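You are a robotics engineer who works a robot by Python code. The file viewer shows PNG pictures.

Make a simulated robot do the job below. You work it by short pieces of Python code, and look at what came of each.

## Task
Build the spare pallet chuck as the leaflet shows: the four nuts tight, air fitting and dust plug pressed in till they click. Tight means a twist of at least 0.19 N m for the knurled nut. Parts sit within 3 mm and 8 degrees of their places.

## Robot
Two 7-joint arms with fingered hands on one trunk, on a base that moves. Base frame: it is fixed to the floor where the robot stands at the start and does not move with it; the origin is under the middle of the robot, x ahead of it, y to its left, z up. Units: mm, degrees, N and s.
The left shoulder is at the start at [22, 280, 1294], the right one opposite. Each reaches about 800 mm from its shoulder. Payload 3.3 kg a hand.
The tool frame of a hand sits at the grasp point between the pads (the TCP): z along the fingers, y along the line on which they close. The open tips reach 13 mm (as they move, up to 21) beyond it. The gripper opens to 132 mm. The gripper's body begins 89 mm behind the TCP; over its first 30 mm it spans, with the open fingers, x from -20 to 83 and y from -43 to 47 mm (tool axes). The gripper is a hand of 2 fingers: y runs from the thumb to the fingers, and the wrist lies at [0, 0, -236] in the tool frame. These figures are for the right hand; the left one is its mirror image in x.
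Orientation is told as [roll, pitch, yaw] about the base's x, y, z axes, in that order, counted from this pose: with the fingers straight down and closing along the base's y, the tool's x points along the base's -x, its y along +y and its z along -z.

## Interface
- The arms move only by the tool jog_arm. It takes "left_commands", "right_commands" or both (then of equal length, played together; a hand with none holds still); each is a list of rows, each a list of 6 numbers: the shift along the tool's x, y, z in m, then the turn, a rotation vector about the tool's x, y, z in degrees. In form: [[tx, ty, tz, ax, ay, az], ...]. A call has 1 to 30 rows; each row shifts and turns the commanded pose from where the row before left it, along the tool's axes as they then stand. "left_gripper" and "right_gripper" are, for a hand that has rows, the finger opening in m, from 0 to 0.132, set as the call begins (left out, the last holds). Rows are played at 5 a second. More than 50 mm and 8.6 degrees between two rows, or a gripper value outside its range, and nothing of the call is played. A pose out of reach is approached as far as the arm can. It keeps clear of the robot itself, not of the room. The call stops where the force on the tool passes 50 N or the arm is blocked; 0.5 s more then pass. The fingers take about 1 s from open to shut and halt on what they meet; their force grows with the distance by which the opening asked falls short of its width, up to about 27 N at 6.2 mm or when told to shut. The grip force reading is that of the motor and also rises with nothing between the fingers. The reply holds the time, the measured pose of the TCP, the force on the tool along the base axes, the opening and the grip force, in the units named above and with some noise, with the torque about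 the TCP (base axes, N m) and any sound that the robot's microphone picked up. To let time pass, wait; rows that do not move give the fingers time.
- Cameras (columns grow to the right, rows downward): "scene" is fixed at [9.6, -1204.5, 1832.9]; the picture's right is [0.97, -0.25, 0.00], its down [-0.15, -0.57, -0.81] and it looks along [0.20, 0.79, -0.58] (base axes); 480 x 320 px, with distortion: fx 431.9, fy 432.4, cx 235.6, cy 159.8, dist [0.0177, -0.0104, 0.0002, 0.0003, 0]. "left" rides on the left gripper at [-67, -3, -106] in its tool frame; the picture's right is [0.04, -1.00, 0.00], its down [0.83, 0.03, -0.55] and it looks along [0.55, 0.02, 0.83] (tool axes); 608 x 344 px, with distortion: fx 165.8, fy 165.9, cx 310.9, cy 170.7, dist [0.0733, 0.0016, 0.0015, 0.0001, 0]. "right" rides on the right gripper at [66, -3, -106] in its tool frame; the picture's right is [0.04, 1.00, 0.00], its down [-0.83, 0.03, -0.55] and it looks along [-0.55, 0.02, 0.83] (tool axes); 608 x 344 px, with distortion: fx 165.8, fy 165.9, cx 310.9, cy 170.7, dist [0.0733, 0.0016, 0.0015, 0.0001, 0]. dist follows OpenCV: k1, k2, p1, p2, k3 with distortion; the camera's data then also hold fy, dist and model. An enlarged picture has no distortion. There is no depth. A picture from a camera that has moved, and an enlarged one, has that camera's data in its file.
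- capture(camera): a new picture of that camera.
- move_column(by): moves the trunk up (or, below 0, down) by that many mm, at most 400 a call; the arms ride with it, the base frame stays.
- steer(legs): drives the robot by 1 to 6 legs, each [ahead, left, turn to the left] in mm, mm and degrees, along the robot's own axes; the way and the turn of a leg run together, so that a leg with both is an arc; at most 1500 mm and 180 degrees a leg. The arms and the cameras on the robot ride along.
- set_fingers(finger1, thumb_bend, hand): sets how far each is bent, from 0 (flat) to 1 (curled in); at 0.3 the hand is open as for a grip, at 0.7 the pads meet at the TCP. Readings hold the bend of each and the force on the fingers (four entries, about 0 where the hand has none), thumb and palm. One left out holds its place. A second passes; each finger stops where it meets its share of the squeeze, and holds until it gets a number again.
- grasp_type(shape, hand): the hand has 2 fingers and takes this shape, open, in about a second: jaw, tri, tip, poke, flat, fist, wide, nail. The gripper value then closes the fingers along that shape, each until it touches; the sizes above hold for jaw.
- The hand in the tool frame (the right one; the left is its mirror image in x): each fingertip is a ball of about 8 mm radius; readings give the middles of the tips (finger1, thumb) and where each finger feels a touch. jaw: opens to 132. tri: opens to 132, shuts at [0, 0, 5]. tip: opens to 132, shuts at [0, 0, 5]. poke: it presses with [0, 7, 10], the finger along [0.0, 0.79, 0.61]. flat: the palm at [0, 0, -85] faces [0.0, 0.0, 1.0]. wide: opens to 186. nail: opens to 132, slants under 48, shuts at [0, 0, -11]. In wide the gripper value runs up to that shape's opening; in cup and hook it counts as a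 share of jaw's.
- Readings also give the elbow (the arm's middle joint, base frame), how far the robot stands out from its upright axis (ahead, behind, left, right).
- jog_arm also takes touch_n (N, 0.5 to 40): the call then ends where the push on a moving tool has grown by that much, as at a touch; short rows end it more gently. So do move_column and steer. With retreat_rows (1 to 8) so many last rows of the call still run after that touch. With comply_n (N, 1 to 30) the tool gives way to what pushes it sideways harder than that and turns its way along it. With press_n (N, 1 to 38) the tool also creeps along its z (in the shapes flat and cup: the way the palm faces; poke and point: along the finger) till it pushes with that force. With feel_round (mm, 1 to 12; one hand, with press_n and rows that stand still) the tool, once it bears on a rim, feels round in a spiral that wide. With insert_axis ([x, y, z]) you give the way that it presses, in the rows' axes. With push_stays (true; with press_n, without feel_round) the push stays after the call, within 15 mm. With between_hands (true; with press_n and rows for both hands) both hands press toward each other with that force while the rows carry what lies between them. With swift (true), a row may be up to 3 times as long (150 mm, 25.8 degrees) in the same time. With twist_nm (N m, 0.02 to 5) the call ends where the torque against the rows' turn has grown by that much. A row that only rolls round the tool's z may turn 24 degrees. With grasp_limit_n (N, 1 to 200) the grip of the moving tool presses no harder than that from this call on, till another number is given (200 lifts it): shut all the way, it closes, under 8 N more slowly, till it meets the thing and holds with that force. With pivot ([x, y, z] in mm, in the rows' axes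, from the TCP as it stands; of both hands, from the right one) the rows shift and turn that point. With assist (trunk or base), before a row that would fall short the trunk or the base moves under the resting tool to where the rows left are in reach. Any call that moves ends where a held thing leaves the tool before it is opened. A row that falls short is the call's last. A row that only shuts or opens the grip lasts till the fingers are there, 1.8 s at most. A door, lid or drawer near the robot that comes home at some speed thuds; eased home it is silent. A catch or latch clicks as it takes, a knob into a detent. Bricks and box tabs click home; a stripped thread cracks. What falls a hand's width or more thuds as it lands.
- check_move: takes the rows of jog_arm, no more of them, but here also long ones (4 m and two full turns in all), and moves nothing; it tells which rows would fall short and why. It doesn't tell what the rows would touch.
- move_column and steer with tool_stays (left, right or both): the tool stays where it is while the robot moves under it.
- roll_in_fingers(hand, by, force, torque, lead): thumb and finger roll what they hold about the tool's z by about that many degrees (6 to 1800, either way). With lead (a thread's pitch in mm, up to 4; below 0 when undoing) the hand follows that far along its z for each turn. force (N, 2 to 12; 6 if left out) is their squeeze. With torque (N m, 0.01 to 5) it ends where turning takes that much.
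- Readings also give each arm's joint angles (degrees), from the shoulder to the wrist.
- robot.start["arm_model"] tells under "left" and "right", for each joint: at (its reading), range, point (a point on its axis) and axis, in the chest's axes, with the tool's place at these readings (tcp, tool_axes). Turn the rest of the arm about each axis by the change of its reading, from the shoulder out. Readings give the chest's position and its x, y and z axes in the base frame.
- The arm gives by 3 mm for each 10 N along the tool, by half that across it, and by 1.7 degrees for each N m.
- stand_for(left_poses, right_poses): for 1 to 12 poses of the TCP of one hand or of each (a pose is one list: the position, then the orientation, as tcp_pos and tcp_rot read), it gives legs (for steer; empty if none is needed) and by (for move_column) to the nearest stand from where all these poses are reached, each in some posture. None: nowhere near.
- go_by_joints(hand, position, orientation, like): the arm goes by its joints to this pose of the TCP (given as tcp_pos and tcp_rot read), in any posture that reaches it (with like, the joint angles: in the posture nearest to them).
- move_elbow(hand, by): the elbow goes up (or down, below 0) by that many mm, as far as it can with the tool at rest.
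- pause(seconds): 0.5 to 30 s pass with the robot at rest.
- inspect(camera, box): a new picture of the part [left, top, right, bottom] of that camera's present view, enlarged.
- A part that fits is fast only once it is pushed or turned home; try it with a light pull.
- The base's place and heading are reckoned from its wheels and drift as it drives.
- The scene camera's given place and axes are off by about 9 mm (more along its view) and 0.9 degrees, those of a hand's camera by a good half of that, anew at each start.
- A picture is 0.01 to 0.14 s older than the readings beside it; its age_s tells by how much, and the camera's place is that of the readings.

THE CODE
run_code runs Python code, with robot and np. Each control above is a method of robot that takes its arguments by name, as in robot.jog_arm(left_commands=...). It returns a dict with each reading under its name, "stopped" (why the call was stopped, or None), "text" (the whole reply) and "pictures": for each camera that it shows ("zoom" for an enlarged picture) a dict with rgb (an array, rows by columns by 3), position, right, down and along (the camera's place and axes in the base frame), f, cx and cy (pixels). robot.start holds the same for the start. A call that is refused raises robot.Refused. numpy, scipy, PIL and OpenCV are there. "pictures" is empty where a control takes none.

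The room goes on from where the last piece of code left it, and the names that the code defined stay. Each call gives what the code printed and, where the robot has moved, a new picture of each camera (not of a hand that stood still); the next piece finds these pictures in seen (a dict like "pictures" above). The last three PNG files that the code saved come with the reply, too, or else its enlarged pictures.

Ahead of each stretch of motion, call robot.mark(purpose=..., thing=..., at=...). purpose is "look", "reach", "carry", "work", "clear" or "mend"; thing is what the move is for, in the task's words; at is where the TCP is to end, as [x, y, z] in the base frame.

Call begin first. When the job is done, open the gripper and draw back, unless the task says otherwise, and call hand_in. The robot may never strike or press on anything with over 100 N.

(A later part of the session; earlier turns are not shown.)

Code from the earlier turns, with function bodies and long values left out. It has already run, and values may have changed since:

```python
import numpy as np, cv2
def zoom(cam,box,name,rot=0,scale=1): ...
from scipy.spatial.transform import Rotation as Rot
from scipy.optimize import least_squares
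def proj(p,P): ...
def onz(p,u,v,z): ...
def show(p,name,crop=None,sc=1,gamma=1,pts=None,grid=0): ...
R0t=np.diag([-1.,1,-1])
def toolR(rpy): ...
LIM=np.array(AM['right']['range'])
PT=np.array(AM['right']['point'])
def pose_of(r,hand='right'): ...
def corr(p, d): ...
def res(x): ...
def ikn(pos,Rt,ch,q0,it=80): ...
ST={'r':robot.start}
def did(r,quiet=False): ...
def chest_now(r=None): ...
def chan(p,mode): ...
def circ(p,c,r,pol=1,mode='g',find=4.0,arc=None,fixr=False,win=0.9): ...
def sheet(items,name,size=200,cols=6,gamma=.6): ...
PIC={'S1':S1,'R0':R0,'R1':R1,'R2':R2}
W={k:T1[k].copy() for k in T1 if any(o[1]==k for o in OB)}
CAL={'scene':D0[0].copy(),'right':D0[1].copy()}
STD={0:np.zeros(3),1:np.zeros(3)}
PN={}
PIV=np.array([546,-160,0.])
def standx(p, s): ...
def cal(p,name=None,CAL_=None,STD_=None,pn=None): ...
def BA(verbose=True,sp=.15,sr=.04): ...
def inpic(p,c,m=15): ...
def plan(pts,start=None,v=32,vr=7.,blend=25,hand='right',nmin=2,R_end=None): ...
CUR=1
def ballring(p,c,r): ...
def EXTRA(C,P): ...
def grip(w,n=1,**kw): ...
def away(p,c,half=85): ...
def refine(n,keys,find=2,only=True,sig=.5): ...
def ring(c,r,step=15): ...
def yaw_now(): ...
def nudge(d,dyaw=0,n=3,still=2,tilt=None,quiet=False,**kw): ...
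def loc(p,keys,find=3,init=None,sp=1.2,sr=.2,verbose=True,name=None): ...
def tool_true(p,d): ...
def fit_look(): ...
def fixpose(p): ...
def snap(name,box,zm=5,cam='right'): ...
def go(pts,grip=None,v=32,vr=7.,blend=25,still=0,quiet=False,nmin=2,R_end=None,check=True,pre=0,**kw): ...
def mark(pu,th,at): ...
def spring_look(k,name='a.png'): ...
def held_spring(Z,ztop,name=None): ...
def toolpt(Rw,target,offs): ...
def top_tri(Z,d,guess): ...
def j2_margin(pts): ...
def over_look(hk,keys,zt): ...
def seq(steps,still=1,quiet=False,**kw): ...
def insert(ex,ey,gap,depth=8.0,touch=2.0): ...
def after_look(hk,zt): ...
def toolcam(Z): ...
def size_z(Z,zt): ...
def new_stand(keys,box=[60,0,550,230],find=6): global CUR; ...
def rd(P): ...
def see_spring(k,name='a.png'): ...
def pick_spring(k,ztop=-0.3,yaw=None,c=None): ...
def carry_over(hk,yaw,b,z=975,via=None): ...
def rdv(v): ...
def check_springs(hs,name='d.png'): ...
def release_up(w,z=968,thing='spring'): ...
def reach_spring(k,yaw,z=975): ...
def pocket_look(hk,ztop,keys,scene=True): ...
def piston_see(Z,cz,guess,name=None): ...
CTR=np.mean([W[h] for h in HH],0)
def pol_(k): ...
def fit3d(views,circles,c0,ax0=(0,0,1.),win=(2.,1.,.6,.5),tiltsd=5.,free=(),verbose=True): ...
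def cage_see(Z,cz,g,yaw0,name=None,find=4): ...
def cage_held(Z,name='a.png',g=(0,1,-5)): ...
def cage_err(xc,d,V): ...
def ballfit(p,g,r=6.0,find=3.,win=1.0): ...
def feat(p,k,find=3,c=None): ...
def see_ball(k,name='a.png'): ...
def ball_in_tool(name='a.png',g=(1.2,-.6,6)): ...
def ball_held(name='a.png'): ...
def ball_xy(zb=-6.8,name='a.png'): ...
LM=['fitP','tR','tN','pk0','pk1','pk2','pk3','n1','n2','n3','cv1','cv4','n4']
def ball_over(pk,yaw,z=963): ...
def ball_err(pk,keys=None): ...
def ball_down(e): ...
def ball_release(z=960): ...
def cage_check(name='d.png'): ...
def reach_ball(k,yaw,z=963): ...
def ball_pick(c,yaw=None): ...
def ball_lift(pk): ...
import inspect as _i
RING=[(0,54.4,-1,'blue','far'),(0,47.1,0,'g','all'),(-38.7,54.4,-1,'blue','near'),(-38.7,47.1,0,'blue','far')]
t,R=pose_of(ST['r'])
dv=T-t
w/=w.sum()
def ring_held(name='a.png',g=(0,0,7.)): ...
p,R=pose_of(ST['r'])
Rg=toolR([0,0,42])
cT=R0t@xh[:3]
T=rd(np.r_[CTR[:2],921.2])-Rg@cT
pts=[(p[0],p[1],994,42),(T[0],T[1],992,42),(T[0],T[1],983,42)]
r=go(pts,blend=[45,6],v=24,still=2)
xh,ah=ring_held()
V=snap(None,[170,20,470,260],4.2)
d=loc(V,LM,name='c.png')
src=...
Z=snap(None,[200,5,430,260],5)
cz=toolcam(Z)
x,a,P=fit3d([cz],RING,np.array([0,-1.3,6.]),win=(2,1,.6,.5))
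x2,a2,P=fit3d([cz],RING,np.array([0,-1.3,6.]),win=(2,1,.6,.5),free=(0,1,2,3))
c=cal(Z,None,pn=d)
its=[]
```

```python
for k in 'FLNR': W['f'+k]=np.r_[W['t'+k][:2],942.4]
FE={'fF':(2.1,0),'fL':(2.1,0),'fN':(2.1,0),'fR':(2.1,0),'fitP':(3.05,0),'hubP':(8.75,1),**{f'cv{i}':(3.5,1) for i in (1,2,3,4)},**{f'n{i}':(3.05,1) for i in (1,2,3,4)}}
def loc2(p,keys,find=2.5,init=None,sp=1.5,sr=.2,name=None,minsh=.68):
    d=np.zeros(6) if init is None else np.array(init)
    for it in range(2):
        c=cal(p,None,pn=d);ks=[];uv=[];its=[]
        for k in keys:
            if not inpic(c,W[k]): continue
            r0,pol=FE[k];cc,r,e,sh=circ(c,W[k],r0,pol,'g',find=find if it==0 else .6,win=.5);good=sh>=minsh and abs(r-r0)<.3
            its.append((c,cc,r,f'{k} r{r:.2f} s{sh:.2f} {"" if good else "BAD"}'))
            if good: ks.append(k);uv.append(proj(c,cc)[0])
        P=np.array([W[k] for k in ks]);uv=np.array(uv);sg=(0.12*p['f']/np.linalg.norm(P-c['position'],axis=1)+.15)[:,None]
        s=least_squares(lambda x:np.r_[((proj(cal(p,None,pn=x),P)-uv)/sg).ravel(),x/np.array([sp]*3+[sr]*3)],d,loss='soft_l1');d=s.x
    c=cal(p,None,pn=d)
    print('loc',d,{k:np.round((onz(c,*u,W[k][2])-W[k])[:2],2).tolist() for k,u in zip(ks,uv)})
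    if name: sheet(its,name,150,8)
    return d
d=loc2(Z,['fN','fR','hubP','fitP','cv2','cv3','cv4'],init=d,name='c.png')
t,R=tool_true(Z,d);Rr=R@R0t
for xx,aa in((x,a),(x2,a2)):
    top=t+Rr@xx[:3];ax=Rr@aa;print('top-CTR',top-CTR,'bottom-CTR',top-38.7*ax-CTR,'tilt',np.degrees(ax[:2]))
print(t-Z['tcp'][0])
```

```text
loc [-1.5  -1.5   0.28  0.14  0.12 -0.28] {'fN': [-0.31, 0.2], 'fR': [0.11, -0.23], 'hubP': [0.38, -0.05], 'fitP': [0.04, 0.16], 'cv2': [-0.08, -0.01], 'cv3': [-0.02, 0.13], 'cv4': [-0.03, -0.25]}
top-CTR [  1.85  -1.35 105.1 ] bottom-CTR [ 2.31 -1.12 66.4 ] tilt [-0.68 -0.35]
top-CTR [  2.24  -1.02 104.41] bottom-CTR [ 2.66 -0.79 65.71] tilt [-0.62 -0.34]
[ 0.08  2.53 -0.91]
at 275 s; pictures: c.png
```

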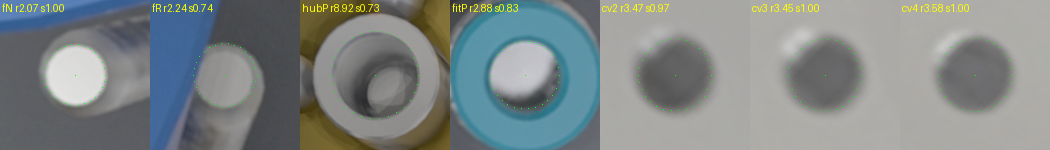

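```python
r=nudge(rdv([-2.0,1.2,-3.5]),tilt=[-.35,.65],n=3,still=1)
def ring_err(init=None,keys=('fN','fR','hubP','fitP','cv2','cv3','cv4'),box=[200,5,430,260]):
    Z=snap(None,box,5);cz=toolcam(Z)
    x,a,P=fit3d([cz],RING,np.array([0,-1.3,5.6]),win=(2,1,.6,.5),free=(2,));show(Z,'a.png',sc=.8,gamma=.7,pts=proj(cz,P))
    d=loc2(Z,keys,init=init,name='c.png');t,R=tool_true(Z,d);Rr=R@R0t
    top=t+Rr@x[:3];ax=Rr@a;e=top-38.7*ax-CTR;print('top-CTR',top-CTR,'bottom-CTR',e,'tilt',np.degrees(ax[:2]));return e,ax,d
e,ax,d=ring_err(d)
```

```text
t 275.9 stop: None | pos [547.8, -156.7, 980.1] rot [0.3, 0.7, 42.1] F [0.3, -0.3, -2.0] T [0.0, 0.01, 0.0] w 102.0 gf 12.1 tips [[-0.4, 58.5, 5.8], [-0.3, -60.2, 4.4]] q [101.9, 18.2, -113.9, 83.5, -71.5, 13.5, 34.7]
   >> right joints allow a turn about the tool's z of: [140.0, -220.0] | stops so far: 1, the hardest at 74 N
fit [-0.21 -1.24  5.54] tilt [-1.06  0.4 ] dr [0.   0.   0.19 0.  ] [(0, 0, 95, 112), (0, 1, 100, 123), (0, 2, 15, 17), (0, 3, 82, 102)]
loc [-1.47 -0.52  1.17  0.11  0.12 -0.17] {'fN': [-0.27, 0.17], 'fR': [0.08, -0.21], 'hubP': [0.35, -0.09], 'fitP': [0.03, 0.16], 'cv2': [-0.07, -0.03], 'cv3': [-0.03, 0.16], 'cv4': [-0.03, -0.25]}
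top-CTR [ -0.36  -0.52 101.96] bottom-CTR [-0.07 -0.36 63.26] tilt [-0.42 -0.24]
at 276 s; pictures: scene, right, a.png, c.png
```

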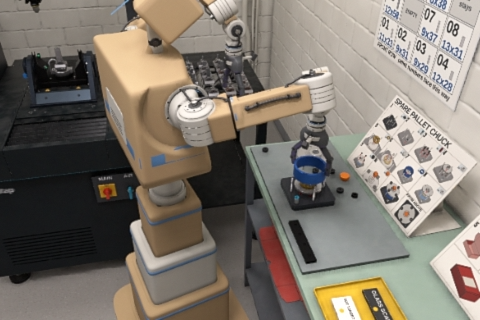

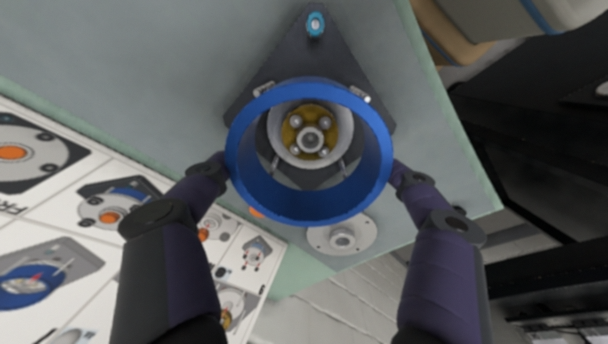

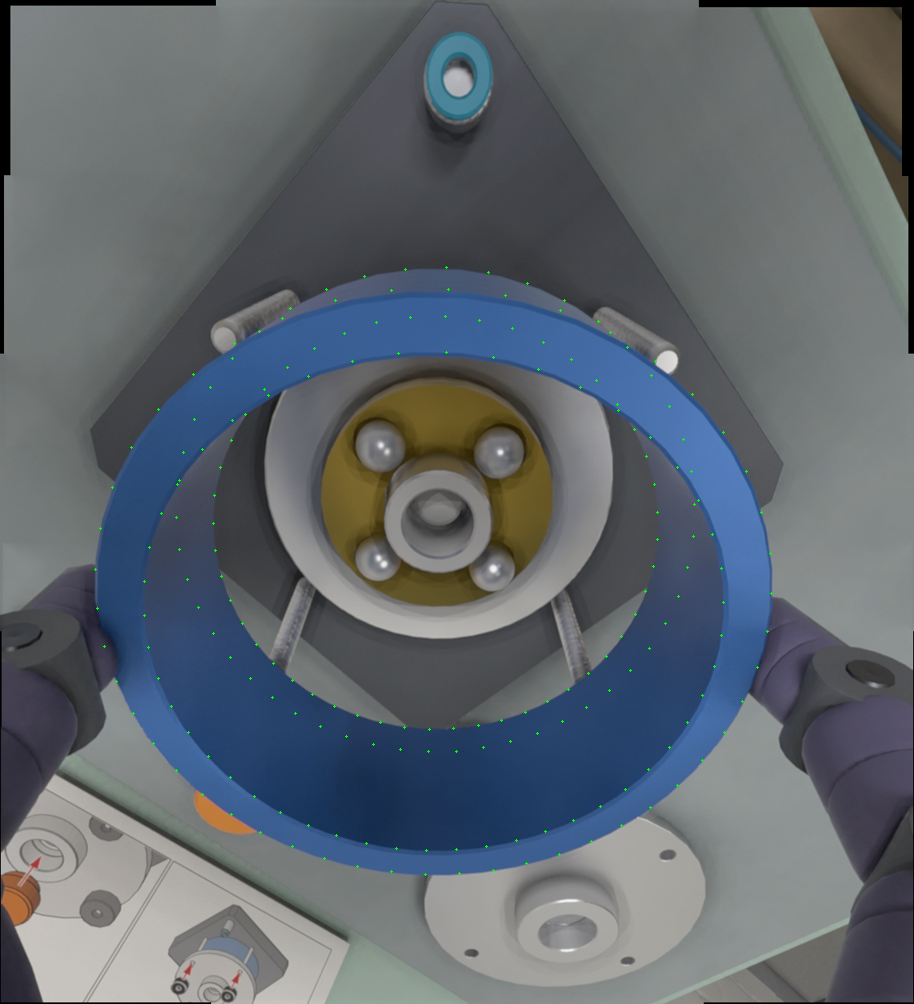

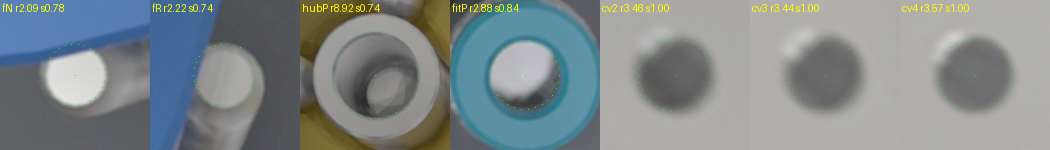

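```python
dz=[2,1.5,1.5,2,4,5,5,5,5,4,3,1.5,1.5,1.5,1.5,3,4,4,4,2,1.5,1,1,1];print(sum(dz))
steps=[(0.03,0.3,-dz[0])]+[(0,0,-a) for a in dz[1:]]
r=seq(steps,still=2,touch_n=4.0);print(r['right_finger forces'],r.get('right_mean force'))
```

```text
65.5
t 281.3 stop: stopped in row 24 (right hand): the force on the tool changed by as much as was asked; the commanded pose now lies on the row's line, as far along as the tool got | pos [549.0, -156.7, 916.9] rot [0.2, 0.7, 42.3] F [0.0, 0.2, -0.6] T [0.06, 0.03, 0.03] w 101.1 gf 12.2 tips [[-0.4, 58.5, 5.8], [-0.3, -60.2, 4.4]] q [93.8, 16.5, -116.4, 78.3, -66.1, 8.6, 32.4]
   >> right joints allow a turn about the tool's z of: [150.0, -220.0] | stops so far: 1, the hardest at 74 N | stopped in row 24 (right hand): the force on the tool changed by as much as was asked; the commanded pose now lies on the row's line, as far along as the tool got
[11.9, 0.0, 0.1, 0.0, 11.5, 0.0] None
at 281 s; pictures: scene, right
```

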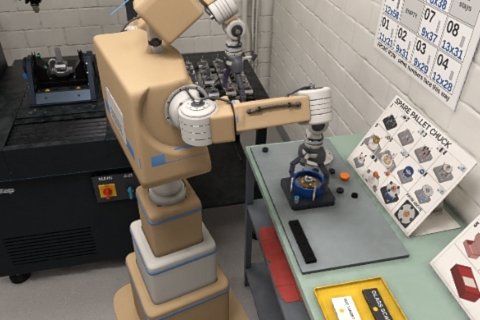

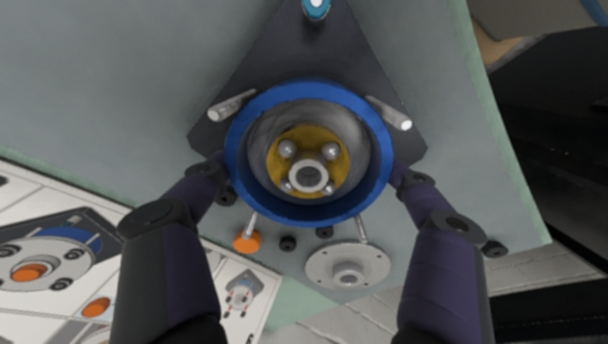

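```python
p,_=pose_of(ST['r']);mark('clear','blue ring',[p[0],p[1],985])
r=go([(p[0],p[1],985,yaw_now())],grip=122,pre=2,v=20,still=1)
Z=snap(None,[200,5,430,260],5)
d=loc2(Z,['fN','fR','fF','fL','hubP','fitP','cv2','cv3','cv4','cv1','n1','n2','n3'],name='c.png');c=cal(Z,None,pn=d)
x,a,P=fit3d([c],RING[:2],np.r_[CTR[:2],921.2],win=(2,1,.6,.5));show(Z,'a.png',sc=.9,gamma=.7,pts=proj(c,P));print(x[:3]-CTR)
```

```text
t 284.2 stop: None | pos [546.9, -155.2, 984.9] rot [0.2, 0.1, 42.1] F [-0.4, -0.4, -0.7] T [-0.04, -0.01, -0.01] w 122.0 gf 0.1 tips [[-0.4, 70.0, 5.3], [-0.3, -70.8, 4.4]] q [102.6, 18.8, -114.1, 84.8, -70.8, 13.3, 35.5]
   >> right joints allow a turn about the tool's z of: [140.0, -220.0] | stops so far: 1, the hardest at 74 N
loc [-2.15 -0.76  0.54  0.22  0.08 -0.11] {'fN': [-0.32, 0.15], 'fR': [0.16, -0.09], 'fF': [0.18, 0.1], 'fL': [-0.03, 0.38], 'hubP': [0.27, -0.43], 'fitP': [0.14, 0.22], 'cv2': [0.08, 0.24], 'cv3': [0.03, 0.23], 'cv4': [-0.1, -0.35], 'cv1': [-0.04, -0.19], 'n1': [-0.34, -0.19], 'n3': [-0.13, -0.31]}
fit [ 549.17 -153.43  922.35] tilt [-0.6  0.1] dr [0. 0.] [(0, 0, 65, 105), (0, 1, 99, 125)]
[-0.67  0.4  39.82]
at 284 s; pictures: scene, right, c.png, a.png
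```

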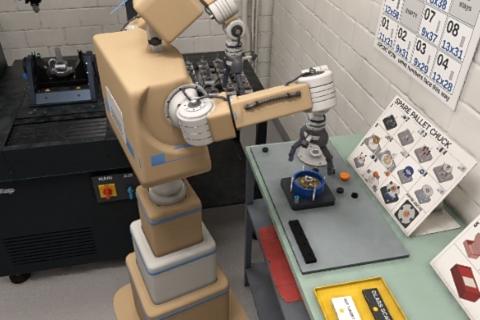

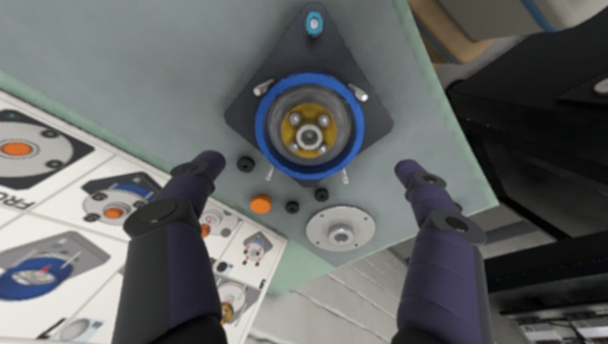

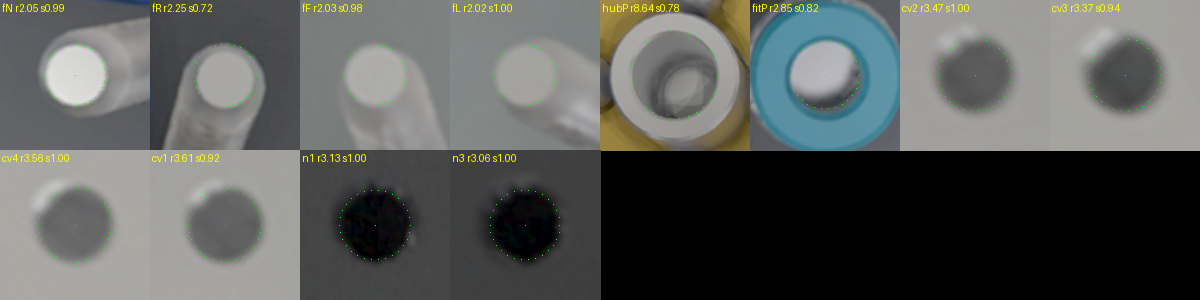

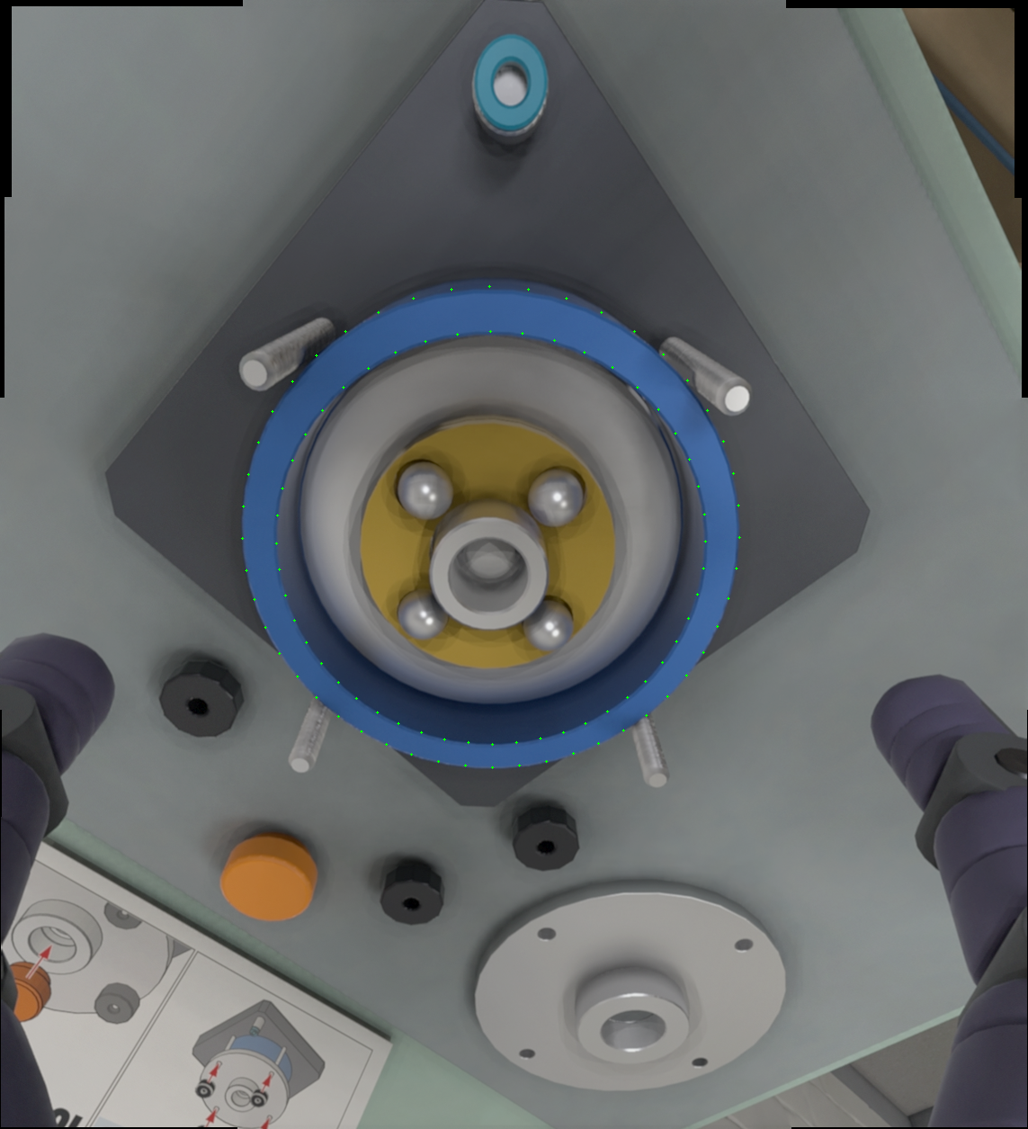

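```python
PIC['R7']=Z;PN['R7']=d
ch0=chest_now();b0=np.array(ST['r']['robot x, y, heading']);print(b0,ch0[0],LIM.tolist())
def chest_at(x,y,th,dz=0):
    Rz=Rot.from_euler('z',th-b0[2],degrees=True).as_matrix();return Rz@(ch0[0]-np.r_[b0[:2],0])+np.r_[x,y,dz],Rz@ch0[1]
tg={'cov':(665,45,882,42),'covU':(665,45,985,42),'ctr':(550,-154,950,42),'n1':(664,-174,876,-3),'tF':(608,-157,950,-3),'n2':(682,-65,876,-3),'tN':(492,-151,945,-3),'tNU':(492,-151,985,-3),'n3':(625,-50,876,87),'tL':(553,-96,945,87),'n4':(488,127,876,87),'tR':(547,-212,945,87),'tRU':(547,-212,985,87),'plug':(709,-112,876,42)}
def evals(x,y,th,dz=0):
    ch=chest_at(x,y,th,dz);q=np.array(ST['r']['right_joint angles']);out={}
    for k,P in tg.items():
        q,e,m,el=ikn(P[:3],toolR([0,0,P[3]]),ch,q,40);sh=ch[0]+ch[1]@PT[1];dv=el-sh;lat=-ch[1][:,1]
        out[k]=(round(e),round(m),round(float(np.degrees(np.arctan2(np.cross(lat,dv)[2],lat@dv)))),round(q[3]),round(q[1]))
    print((x,y,th,dz),'shoulder',sh.round(),out)
for c_ in [(75,-10,42),(75,54,33),(75,30,33),(75,90,25),(70,100,30),(80,130,20)]: evals(*c_)
zoom('scene',[0,0,300,320],'a.png',scale=1.5)
```

```text
[ 79.5 -47.7  12.1] [  85.3  -46.1 1300.2] [[-66.0, 170.0], [-23.0, 147.0], [-147.0, 147.0], [2.0, 144.0], [-84.0, 84.0], [-115.0, 115.0], [-172.0, 172.0]]
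(75, -10, 42, 0) shoulder [ 276. -203. 1301.] {'cov': (0, 20, 68, 53, 27), 'covU': (0, 15, 65, 66, 30), 'ctr': (0, 9, 19, 125, 76), 'n1': (0, 21, 27, 84, 68), 'tF': (0, 8, 21, 108, 74), 'n2': (0, 20, 47, 68, 47), 'tN': (0, 5, 21, 139, 75), 'tNU': (0, 1, 19, 143, 75), 'n3': (0, 23, 46, 87, 49), 'tL': (0, 13, 32, 119, 63), 'n4': (0, 21, 80, 83, 15), 'tR': (0, 6, 6, 126, 89), 'tRU': (0, -4, 5, 129, 90), 'plug': (0, 18, 43, 61, 52)}
(75, 54, 33, 0) shoulder [ 243. -168. 1301.] {'cov': (0, 20, 75, 46, 20), 'covU': (0, 15, 70, 61, 24), 'ctr': (0, 10, 23, 117, 72), 'n1': (0, 21, 36, 72, 59), 'tF': (0, 10, 27, 100, 68), 'n2': (0, 20, 55, 58, 39), 'tN': (0, 8, 21, 132, 75), 'tNU': (0, 4, 19, 136, 75), 'n3': (0, 23, 51, 81, 44), 'tL': (0, 14, 35, 114, 60), 'n4': (0, 21, 81, 86, 14), 'tR': (0, 7, 11, 116, 84), 'tRU': (0, -2, 10, 119, 85), 'plug': (0, 19, 54, 46, 40)}
(75, 30, 33, 0) shoulder [ 243. -192. 1301.] {'cov': (0, 21, 81, 37, 13), 'covU': (0, 15, 76, 54, 18), 'ctr': (0, 12, 28, 117, 67), 'n1': (0, 21, 39, 72, 56), 'tF': (0, 12, 31, 99, 64), 'n2': (0, 20, 60, 54, 35), 'tN': (0, 10, 26, 131, 69), 'tNU': (0, 7, 25, 135, 69), 'n3': (0, 23, 55, 78, 40), 'tL': (0, 15, 40, 112, 55), 'n4': (0, 21, 86, 79, 9), 'tR': (0, 9, 16, 117, 79), 'tRU': (0, 1, 15, 120, 80), 'plug': (0, 20, 58, 44, 36)}
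(75, 90, 25, 0) shoulder [ 211. -153. 1301.] {'cov': (0, 12, 88, 30, 6), 'covU': (0, 16, 82, 46, 12), 'ctr': (0, 13, 31, 108, 63), 'n1': (0, 21, 48, 56, 46), 'tF': (0, 13, 37, 89, 57), 'n2': (0, 21, 70, 38, 25), 'tN': (0, 10, 27, 123, 68), 'tNU': (0, 8, 26, 127, 68), 'n3': (0, 24, 60, 70, 35), 'tL': (0, 15, 42, 105, 53), 'n4': (0, 21, 86, 82, 9), 'tR': (0, 11, 21, 106, 74), 'tRU': (0, 5, 20, 109, 74), 'plug': (0, 8, 71, 27, 22)}
(70, 100, 30, 0) shoulder [ 227. -130. 1301.] {'cov': (0, 21, 73, 46, 22), 'covU': (0, 15, 68, 60, 26), 'ctr': (0, 10, 20, 112, 75), 'n1': (0, 21, 37, 63, 57), 'tF': (0, 10, 27, 94, 68), 'n2': (0, 20, 56, 52, 39), 'tN': (0, 7, 16, 127, 80), 'tNU': (0, 0, 14, 131, 81), 'n3': (0, 22, 49, 78, 46), 'tL': (0, 13, 31, 111, 64), 'n4': (0, 21, 76, 91, 19), 'tR': (0, 7, 10, 109, 85), 'tRU': (0, -3, 9, 111, 86), 'plug': (0, 20, 58, 34, 36)}
(80, 130, 20, 0) shoulder [ 194. -124. 1301.] {'cov': (0, 6, 90, 29, 3), 'covU': (0, 15, 85, 43, 9), 'ctr': (0, 14, 34, 103, 61), 'n1': (0, 21, 55, 44, 39), 'tF': (0, 14, 41, 82, 54), 'n2': (0, 17, 76, 30, 18), 'tN': (0, 11, 28, 119, 68), 'tNU': (0, 8, 27, 122, 67), 'n3': (0, 24, 63, 66, 32), 'tL': (0, 16, 44, 101, 51), 'n4': (0, 21, 85, 85, 10), 'tR': (0, 12, 25, 100, 70), 'tRU': (0, 7, 24, 102, 71), 'plug': (0, -9, 74, 22, 18)}
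at 284 s; pictures: a.png
```

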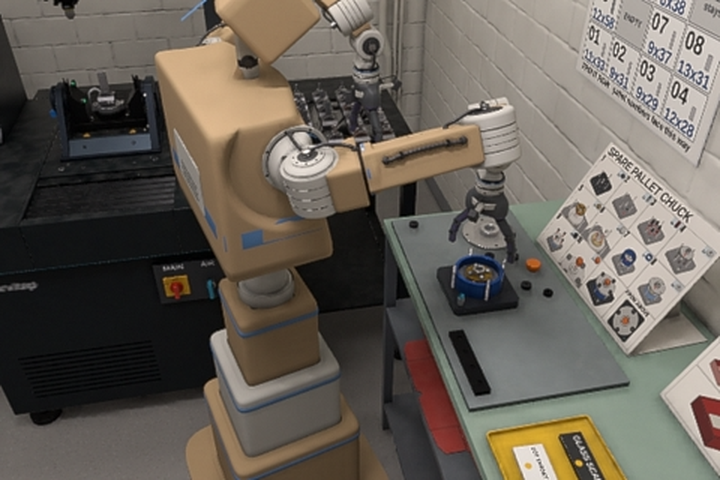

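```python
tg['tRU']=(547,-212,968,87);tg['tNU']=(492,-151,968,-3);tg['covU']=(665,45,975,42)
for c_ in [(75,30,33,0),(75,25,32,0),(75,15,34,0),(75,40,30,0),(75,25,33,15)]: evals(*c_)
S=snap(None,[0,0,480,320],1.5,cam='scene');cs=cal(S)
show(S,'a.png',gamma=.6,grid=50,pts=proj(cs,np.array([[x,y,0] for x in range(-600,601,100) for y in (300,400,500,600,700)])))
print(S['rgb'].shape)
```

```text
(75, 30, 33, 0) shoulder [ 243. -192. 1301.] {'cov': (0, 21, 81, 37, 13), 'covU': (0, 15, 76, 53, 18), 'ctr': (0, 12, 28, 117, 67), 'n1': (0, 21, 39, 72, 56), 'tF': (0, 12, 31, 99, 64), 'n2': (0, 20, 60, 54, 35), 'tN': (0, 10, 26, 131, 69), 'tNU': (0, 9, 26, 134, 69), 'n3': (0, 23, 55, 78, 40), 'tL': (0, 15, 40, 112, 55), 'n4': (0, 21, 86, 79, 9), 'tR': (0, 9, 16, 117, 79), 'tRU': (0, 4, 15, 119, 80), 'plug': (0, 20, 58, 43, 36)}
(75, 25, 32, 0) shoulder [ 240. -200. 1301.] {'cov': (0, 17, 86, 32, 8), 'covU': (0, 16, 80, 48, 14), 'ctr': (0, 13, 30, 115, 64), 'n1': (0, 21, 42, 70, 53), 'tF': (0, 13, 34, 98, 61), 'n2': (0, 20, 63, 51, 31), 'tN': (0, 11, 29, 130, 66), 'tNU': (0, 10, 29, 132, 65), 'n3': (0, 23, 58, 75, 37), 'tL': (0, 16, 42, 110, 52), 'n4': (0, 20, 88, 76, 7), 'tR': (0, 10, 19, 116, 76), 'tRU': (0, 5, 18, 118, 77), 'plug': (0, 20, 62, 39, 33)}
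(75, 15, 34, 0) shoulder [ 247. -204. 1301.] {'cov': (0, 22, 83, 34, 11), 'covU': (0, 15, 77, 51, 17), 'ctr': (0, 12, 29, 117, 66), 'n1': (0, 21, 39, 73, 56), 'tF': (0, 12, 32, 100, 63), 'n2': (0, 20, 60, 54, 34), 'tN': (0, 10, 28, 131, 67), 'tNU': (0, 10, 28, 134, 66), 'n3': (0, 23, 56, 78, 39), 'tL': (0, 15, 41, 112, 54), 'n4': (0, 21, 87, 76, 8), 'tR': (0, 9, 17, 118, 78), 'tRU': (0, 4, 16, 120, 79), 'plug': (0, 20, 58, 45, 36)}
(75, 40, 30, 0) shoulder [ 232. -190. 1301.] {'cov': (0, 14, 87, 31, 7), 'covU': (0, 16, 81, 46, 13), 'ctr': (0, 13, 31, 113, 64), 'n1': (0, 21, 44, 67, 51), 'tF': (0, 13, 36, 96, 59), 'n2': (0, 20, 65, 47, 29), 'tN': (0, 11, 29, 128, 66), 'tNU': (0, 10, 29, 131, 65), 'n3': (0, 23, 59, 74, 36), 'tL': (0, 16, 43, 109, 52), 'n4': (0, 20, 88, 77, 7), 'tR': (0, 10, 20, 114, 75), 'tRU': (0, 6, 19, 116, 76), 'plug': (0, 21, 65, 34, 29)}
(75, 25, 33, 15) shoulder [ 243. -197. 1316.] {'cov': (0, 19, 85, 31, 10), 'covU': (0, 16, 78, 49, 17), 'ctr': (0, 13, 29, 115, 66), 'n1': (0, 22, 40, 69, 54), 'tF': (0, 13, 33, 98, 62), 'n2': (0, 21, 62, 50, 33), 'tN': (0, 11, 28, 129, 67), 'tNU': (0, 10, 28, 132, 67), 'n3': (0, 24, 57, 75, 38), 'tL': (0, 16, 41, 110, 54), 'n4': (0, 21, 87, 75, 8), 'tR': (0, 11, 17, 116, 78), 'tRU': (0, 6, 16, 118, 79), 'plug': (0, 21, 61, 38, 34)}
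(478, 717, 3)
at 284 s; pictures: a.png
```

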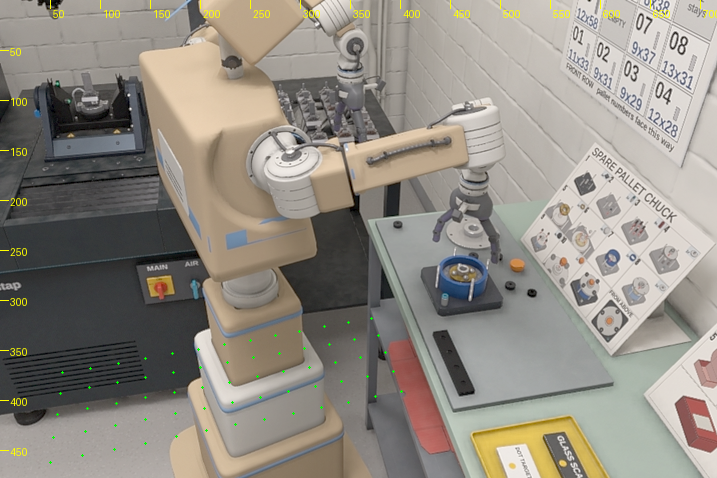

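```python
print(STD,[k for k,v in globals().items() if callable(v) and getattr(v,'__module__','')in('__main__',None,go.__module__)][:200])
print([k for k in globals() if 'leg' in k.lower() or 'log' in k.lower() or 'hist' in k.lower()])
print(robot.stand_for(right_poses=[[665,45,882,0,0,42],[709,-112,876,0,0,42],[488,127,876,0,0,87]])['text'])
```

```text
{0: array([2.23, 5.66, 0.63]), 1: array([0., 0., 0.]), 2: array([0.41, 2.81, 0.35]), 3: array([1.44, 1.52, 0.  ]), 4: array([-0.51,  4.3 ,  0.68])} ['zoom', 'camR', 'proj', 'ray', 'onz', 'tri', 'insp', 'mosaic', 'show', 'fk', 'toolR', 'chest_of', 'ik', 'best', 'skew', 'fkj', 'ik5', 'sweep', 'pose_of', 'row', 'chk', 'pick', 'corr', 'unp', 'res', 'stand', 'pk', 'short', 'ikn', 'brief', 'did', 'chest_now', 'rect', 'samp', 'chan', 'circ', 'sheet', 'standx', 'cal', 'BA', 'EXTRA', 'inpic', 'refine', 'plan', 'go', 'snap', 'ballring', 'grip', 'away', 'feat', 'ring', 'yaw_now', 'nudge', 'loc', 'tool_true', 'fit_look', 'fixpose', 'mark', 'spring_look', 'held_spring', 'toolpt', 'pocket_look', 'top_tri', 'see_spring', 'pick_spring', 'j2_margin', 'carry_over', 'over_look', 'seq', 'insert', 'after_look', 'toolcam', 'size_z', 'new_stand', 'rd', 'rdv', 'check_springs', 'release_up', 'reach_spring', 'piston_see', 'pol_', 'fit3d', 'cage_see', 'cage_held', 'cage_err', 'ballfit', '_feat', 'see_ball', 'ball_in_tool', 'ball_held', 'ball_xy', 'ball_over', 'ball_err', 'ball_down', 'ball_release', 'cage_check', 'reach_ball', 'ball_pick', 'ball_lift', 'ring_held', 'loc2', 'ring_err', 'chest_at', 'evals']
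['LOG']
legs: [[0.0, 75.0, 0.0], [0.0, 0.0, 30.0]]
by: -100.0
at 284 s; pictures: scene
```

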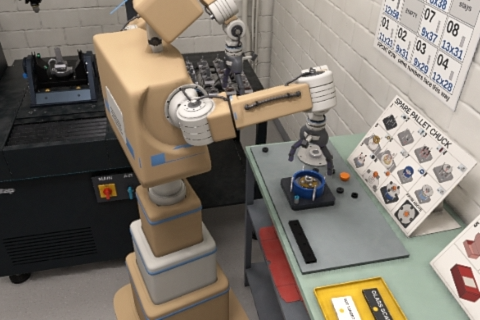

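```python
mark('reach','cover',[665,42,884])
r=did(robot.grasp_type(shape='tip',hand='right'))
r=did(robot.steer(legs=[[23.8,69.2,20.9]]));print(r['robot x, y, heading'])
V,d=new_stand(LM+['cv2','cv3'])
```

```text
t 285.1 stop: None | pos [546.9, -155.4, 984.8] rot [0.2, 0.1, 42.1] F [0.0, -0.5, -0.2] T [-0.02, -0.03, 0.02] w 130.8 gf 0.0 tips [[-0.2, 73.6, 4.8], [0.0, -75.7, 4.9]] q [102.6, 18.8, -114.1, 84.8, -70.8, 13.3, 35.5]
   >> stops so far: 1, the hardest at 74 N
t 286.7 stop: None | pos [552.8, 93.4, 985.9] rot [0.0, -0.2, 63.4] F [0.3, 0.0, 0.4] T [-0.02, 0.01, 0.01] w 130.9 gf 0.1 tips [[-0.2, 73.6, 4.8], [0.2, -73.8, 3.5]] q [102.6, 18.9, -114.0, 85.4, -70.8, 12.8, 35.9]
   >> stops so far: 1, the hardest at 74 N
[77.2, 32.0, 33.1]
Traceback (most recent call last):
  File "code60", line 9, in new_stand
    V=snap(None,box,3.5);d=loc(V,keys,find=find,sp=4,sr=.4,name='c.png');t,R=tool_true(V,d);t0,Rr=V['tcp']
                           ~~~^^^^^^^^^^^^^^^^^^^^^^^^^^^^^^^^^^^^^^^^^^
  File "code35", line 16, in loc
    cc,r,e,sh,good=feat(c,k,find if it==0 else 0);its.append((c,cc,r,f'{k} r{r:.2f} s{sh:.2f} {"" if good else "BAD"}'))
                   ~~~~^^^^^^^^^^^^^^^^^^^^^^^^^^
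  File "code91", line 31, in feat
    return _feat(p,k,find,c)
  File "code76", line 15, in feat
    r0,pol,mode=FE[k];c1,r,e,sh=circ(p,c,r0,pol,mode,find=find)
    ^^^^^^^^^^^
ValueError: not enough values to unpack (expected 3, got 2)
at 287 s; pictures: scene, right, left, 1394_zoom.png, 1395_zoom.png, 1396_zoom.png
```

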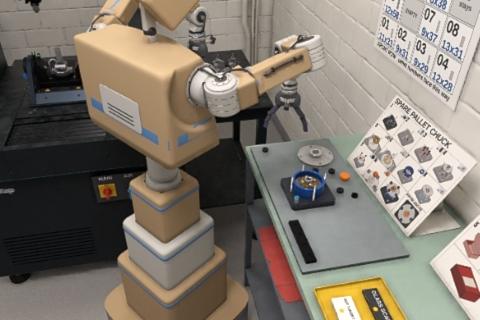

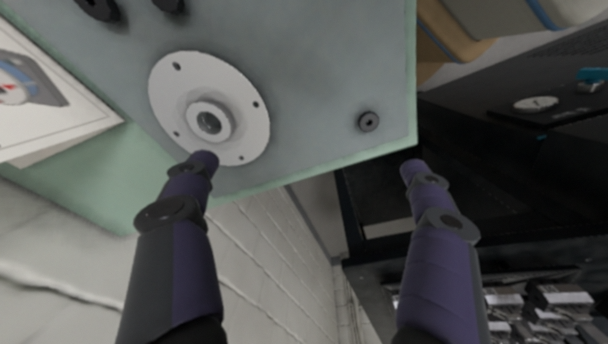

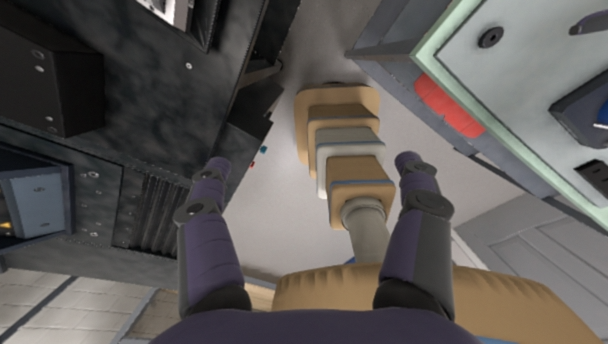

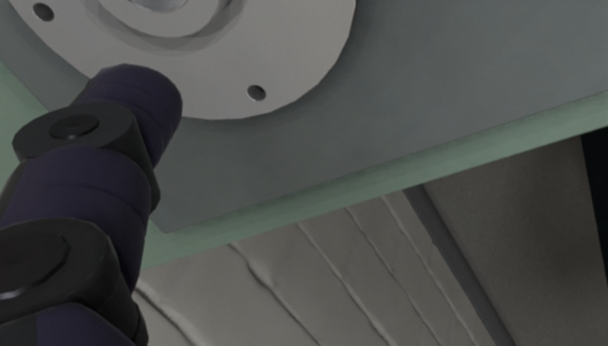

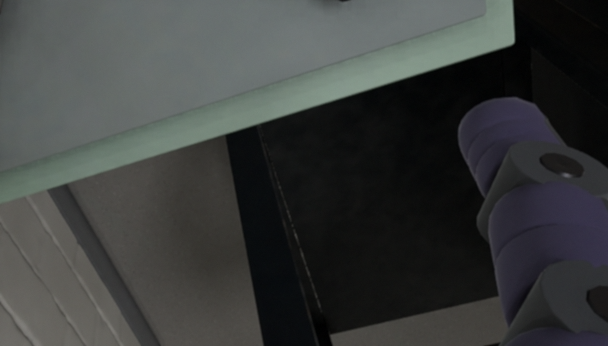

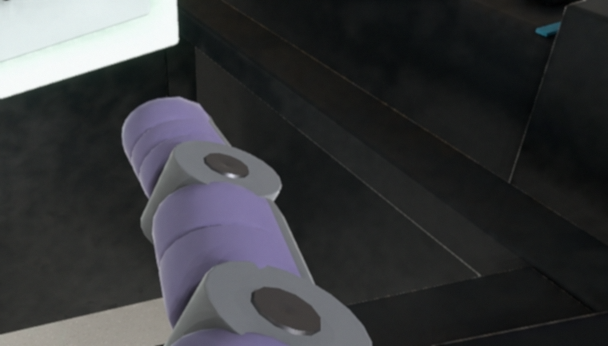

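```python
print(CUR,STD)
def restand(keys,box,find=6,zm=4.5):
    V=snap(None,box,zm);d=loc2(V,keys,find=find,sp=4,sr=.4,name='c.png');t,R=tool_true(V,d);t0,Rr=V['tcp']
    a=np.degrees(Rot.from_matrix(R@Rr.T).as_rotvec());Rz=Rot.from_euler('z',a[2],degrees=True).as_matrix()
    sh=t-(Rz@(t0-PIV)+PIV);STD[CUR]=np.r_[sh[:2],a[2]];print('stand',CUR,STD[CUR],'dz',sh[2],'tilt',a[:2])
    d=loc2(V,keys,find=2);show(V,'a.png',gamma=.7,sc=.75,pts=proj(cal(V,None,pn=d),list(W.values())));return V,d
V,d=restand(['cv1','cv2','cv3','cv4','n4','n3','n2'],[60,0,400,190])
PIC['R8']=V;PN['R8']=d
```

```text
5 {0: array([2.23, 5.66, 0.63]), 1: array([0., 0., 0.]), 2: array([0.41, 2.81, 0.35]), 3: array([1.44, 1.52, 0.  ]), 4: array([-0.51,  4.3 ,  0.68]), 5: array([-0.51,  4.3 ,  0.68])}
loc [-3.45 -1.6   0.17  0.    0.38 -0.39] {'cv1': [0.09, 0.05], 'cv2': [-0.06, 0.09], 'cv3': [-0.0, 0.07], 'cv4': [0.17, -0.04], 'n4': [0.02, -0.07], 'n2': [-0.19, -0.1]}
stand 5 [0.49 1.53 0.15] dz -1.027904944110901 tilt [-0.04 -0.09]
loc [-0.   -0.52  0.79 -0.    0.05  0.04] {'cv1': [0.11, 0.04], 'cv2': [-0.09, 0.08], 'cv3': [0.0, 0.06], 'cv4': [0.19, -0.05], 'n4': [0.01, -0.04], 'n2': [-0.18, -0.09]}
at 287 s; pictures: c.png, a.png
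```

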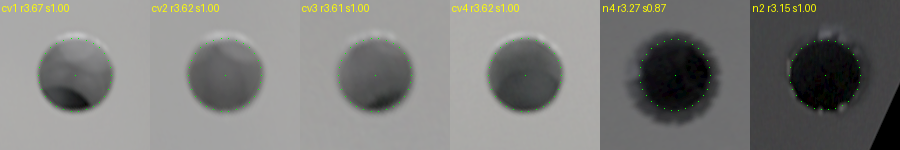

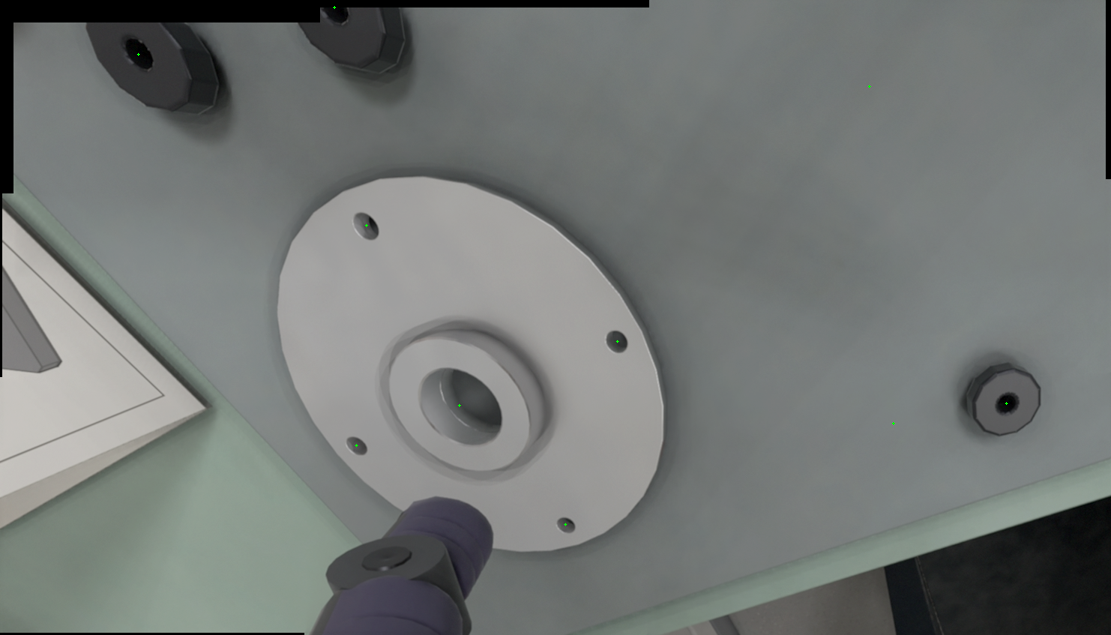

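```python
CV=np.mean([W[f'cv{i}'] for i in (1,2,3,4)],0);s=rd(CV);Rg=toolR([0,0,40.4]);T=s-Rg@np.array([-.6,-.8,0]);print(CV,T)
pts=[(T[0]-8,T[1]+3,950,40.4),(T[0],T[1],906,40.4)];print(j2_margin(pts))
r=go(pts,grip=58,blend=35,v=26,still=1)
H4=np.array([[58.15*np.cos(np.radians(90*k)),58.15*np.sin(np.radians(90*k)),0] for k in range(4)])
def cover_pose(cz,c0,yaw0,name=None,Z=None,find=4,rh=3.6,pol=0):
    x=np.r_[c0,0,0,yaw0]
    G=lambda x,P:Rot.from_euler('z',x[5],degrees=True).apply(P)@Rot.from_rotvec(np.radians([x[3],x[4],0])).as_matrix().T+x[:3]
    for it in range(2):
        P0=[];UV=[];its=[]
        for k in range(4):
            g=G(x,H4)[k]
            if not inpic(cz,g): continue
            cc,r_,e,sh=circ(cz,g,rh,pol,'g',find=find if it==0 else .7,win=.5);good=sh>.6 and abs(r_-rh)<.35;its.append((cz,cc,r_,f'h{k} r{r_:.2f} s{sh:.2f} {"" if good else "BAD"}'))
            if good: P0.append(H4[k]);UV.append(proj(cz,cc)[0])
        P0=np.array(P0);UV=np.array(UV)
        s=least_squares(lambda y:np.r_[(proj(cz,G(y,P0))-UV).ravel()/.4,y[3:5]/5,(y[2]-c0[2])/5],x);x=s.x
    print('cover',x,'n',len(P0),'res',np.abs(s.fun[:-3]).max().round(2));cover_pose.G=G;cover_pose.its=its
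    return x
Z=snap(None,[170,30,450,260],4.6);cz=corr(Z,CAL['right'])
xc=cover_pose(cz,s,-4.6);sheet(cover_pose.its,'c.png',150,8)
h=circ(cz,xc[:3]+[0,0,14.6],21,0,'g',find=2,arc=away(cz,s,70));bo=circ(cz,xc[:3]+[0,0,14.6],11,0,'g',find=2);o=circ(cz,xc[:3],69,-1,'g',find=0,win=5)
print(h,bo,o)
show(Z,'a.png',gamma=.8,sc=.8,pts=proj(cz,np.vstack([ring(h[0],h[1]),ring(bo[0],bo[1]),ring(o[0],o[1])])))
```

```text
[665.53  46.3  868.91] [664.6   44.69 869.91]
[76, 79]
t 289.4 stop: None | pos [662.5, 46.2, 905.6] rot [0.0, 0.0, 40.3] F [0.1, -0.1, 0.1] T [-0.04, -0.01, -0.02] w 57.9 gf 0.1 tips [[0.4, 36.9, 5.2], [-0.2, -37.1, 4.5]] q [90.7, 17.4, -122.0, 49.2, -64.8, 20.3, 28.9]
   >> right joints allow a turn about the tool's z of: [180.0, -220.0] | stops so far: 1, the hardest at 74 N
cover [663.84  45.35 870.34  -0.07   0.1   -4.8 ] n 4 res 0.59
(array([663.75,  45.16, 884.94]), np.float64(23.270811628062496), 0.044620999046122094, np.float64(0.9574468085106383)) (array([661.64,  43.17, 884.94]), np.float64(10.97803713422651), 0.09114097115493591, np.float64(0.24444444444444444)) (array([663.88,  45.3 , 870.34]), np.float64(67.73346312656832), 0.09299684837446646, np.float64(0.8222222222222222))
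at 289 s; pictures: scene, right, c.png, a.png
```

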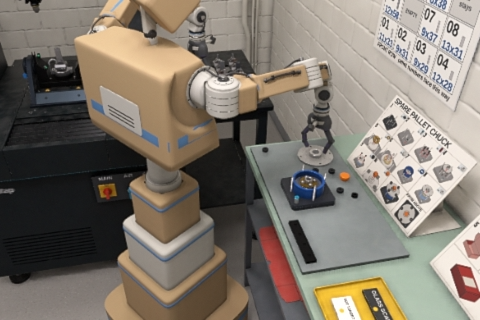

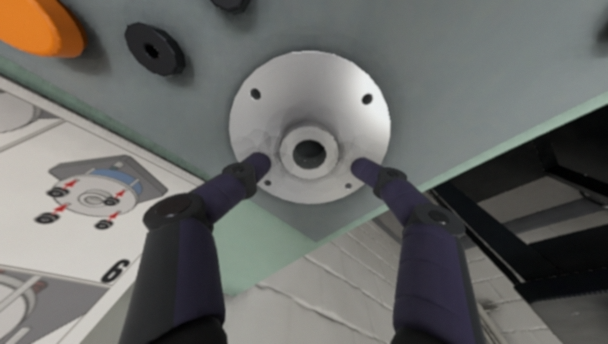

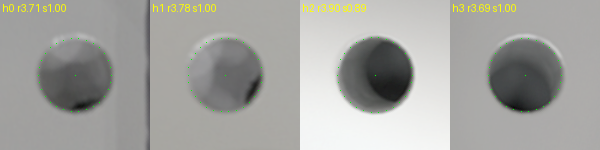

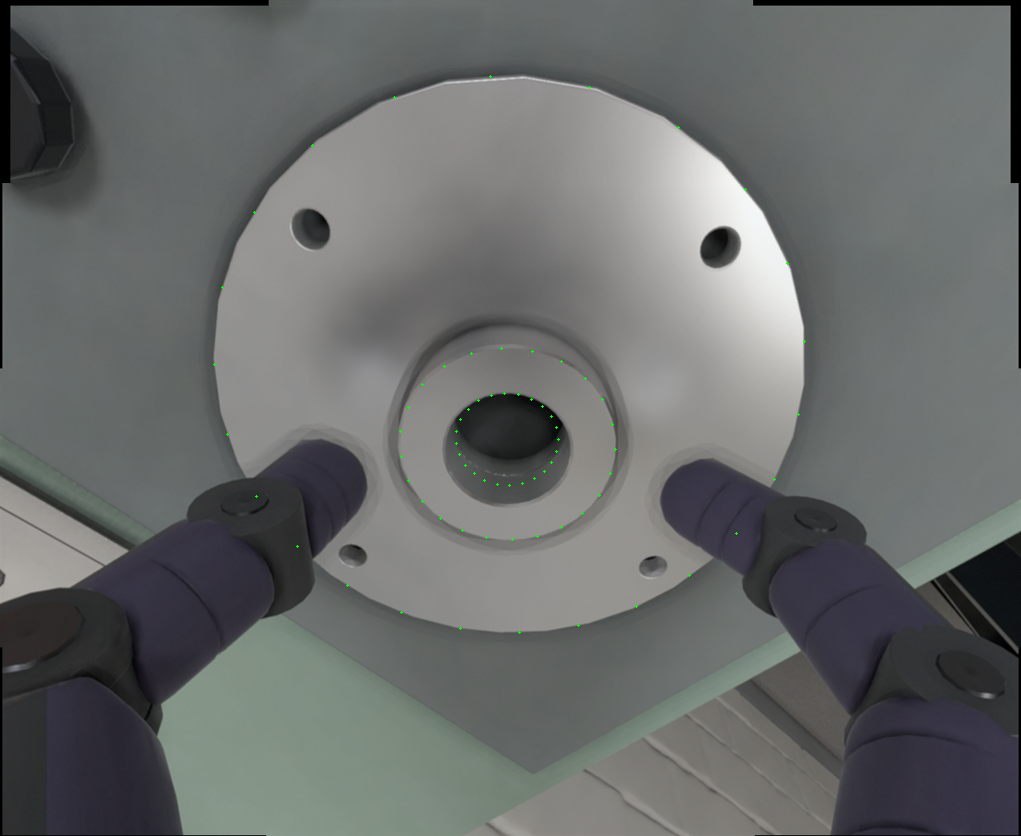

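```python
t,R=pose_of(ST['r']);T=xc[:3]-R@np.array([-.5,-.8,0]);dv=T-t;dv[2]=884.6-t[2];print(dv)
w=np.array([2,3,3,2,1,.5]);w/=w.sum()
r=seq([dv*a for a in w],still=0,touch_n=3);print(r['right_finger forces'],r.get('right_touch'))
Z=snap(None,[190,50,430,260],5);xh=cover_pose(toolcam(Z),np.array([0,-.8,-14.]),-45,rh=3.7)
```

```text
[  0.44  -0.56 -21.  ]
t 290.9 stop: None | pos [663.2, 46.6, 884.3] rot [0.0, 0.2, 40.6] F [0.1, 0.9, 0.0] T [0.0, 0.01, 0.01] w 57.9 gf 0.1 tips [[0.4, 36.9, 5.2], [-0.2, -37.1, 4.5]] q [87.8, 16.1, -122.9, 45.9, -62.7, 20.6, 28.1]
   >> right joints allow a turn about the tool's z of: [190.0, -220.0] | stops so far: 1, the hardest at 74 N
[0.1, 0.0, 0.1, 0.1, 0.0, 0.1] None
cover [  1.03  -0.72 -14.89   0.02   0.05 -45.15] n 4 res 0.47
at 291 s; pictures: scene, right, 1432_zoom.png, 1433_zoom.png, 1434_zoom.png
```

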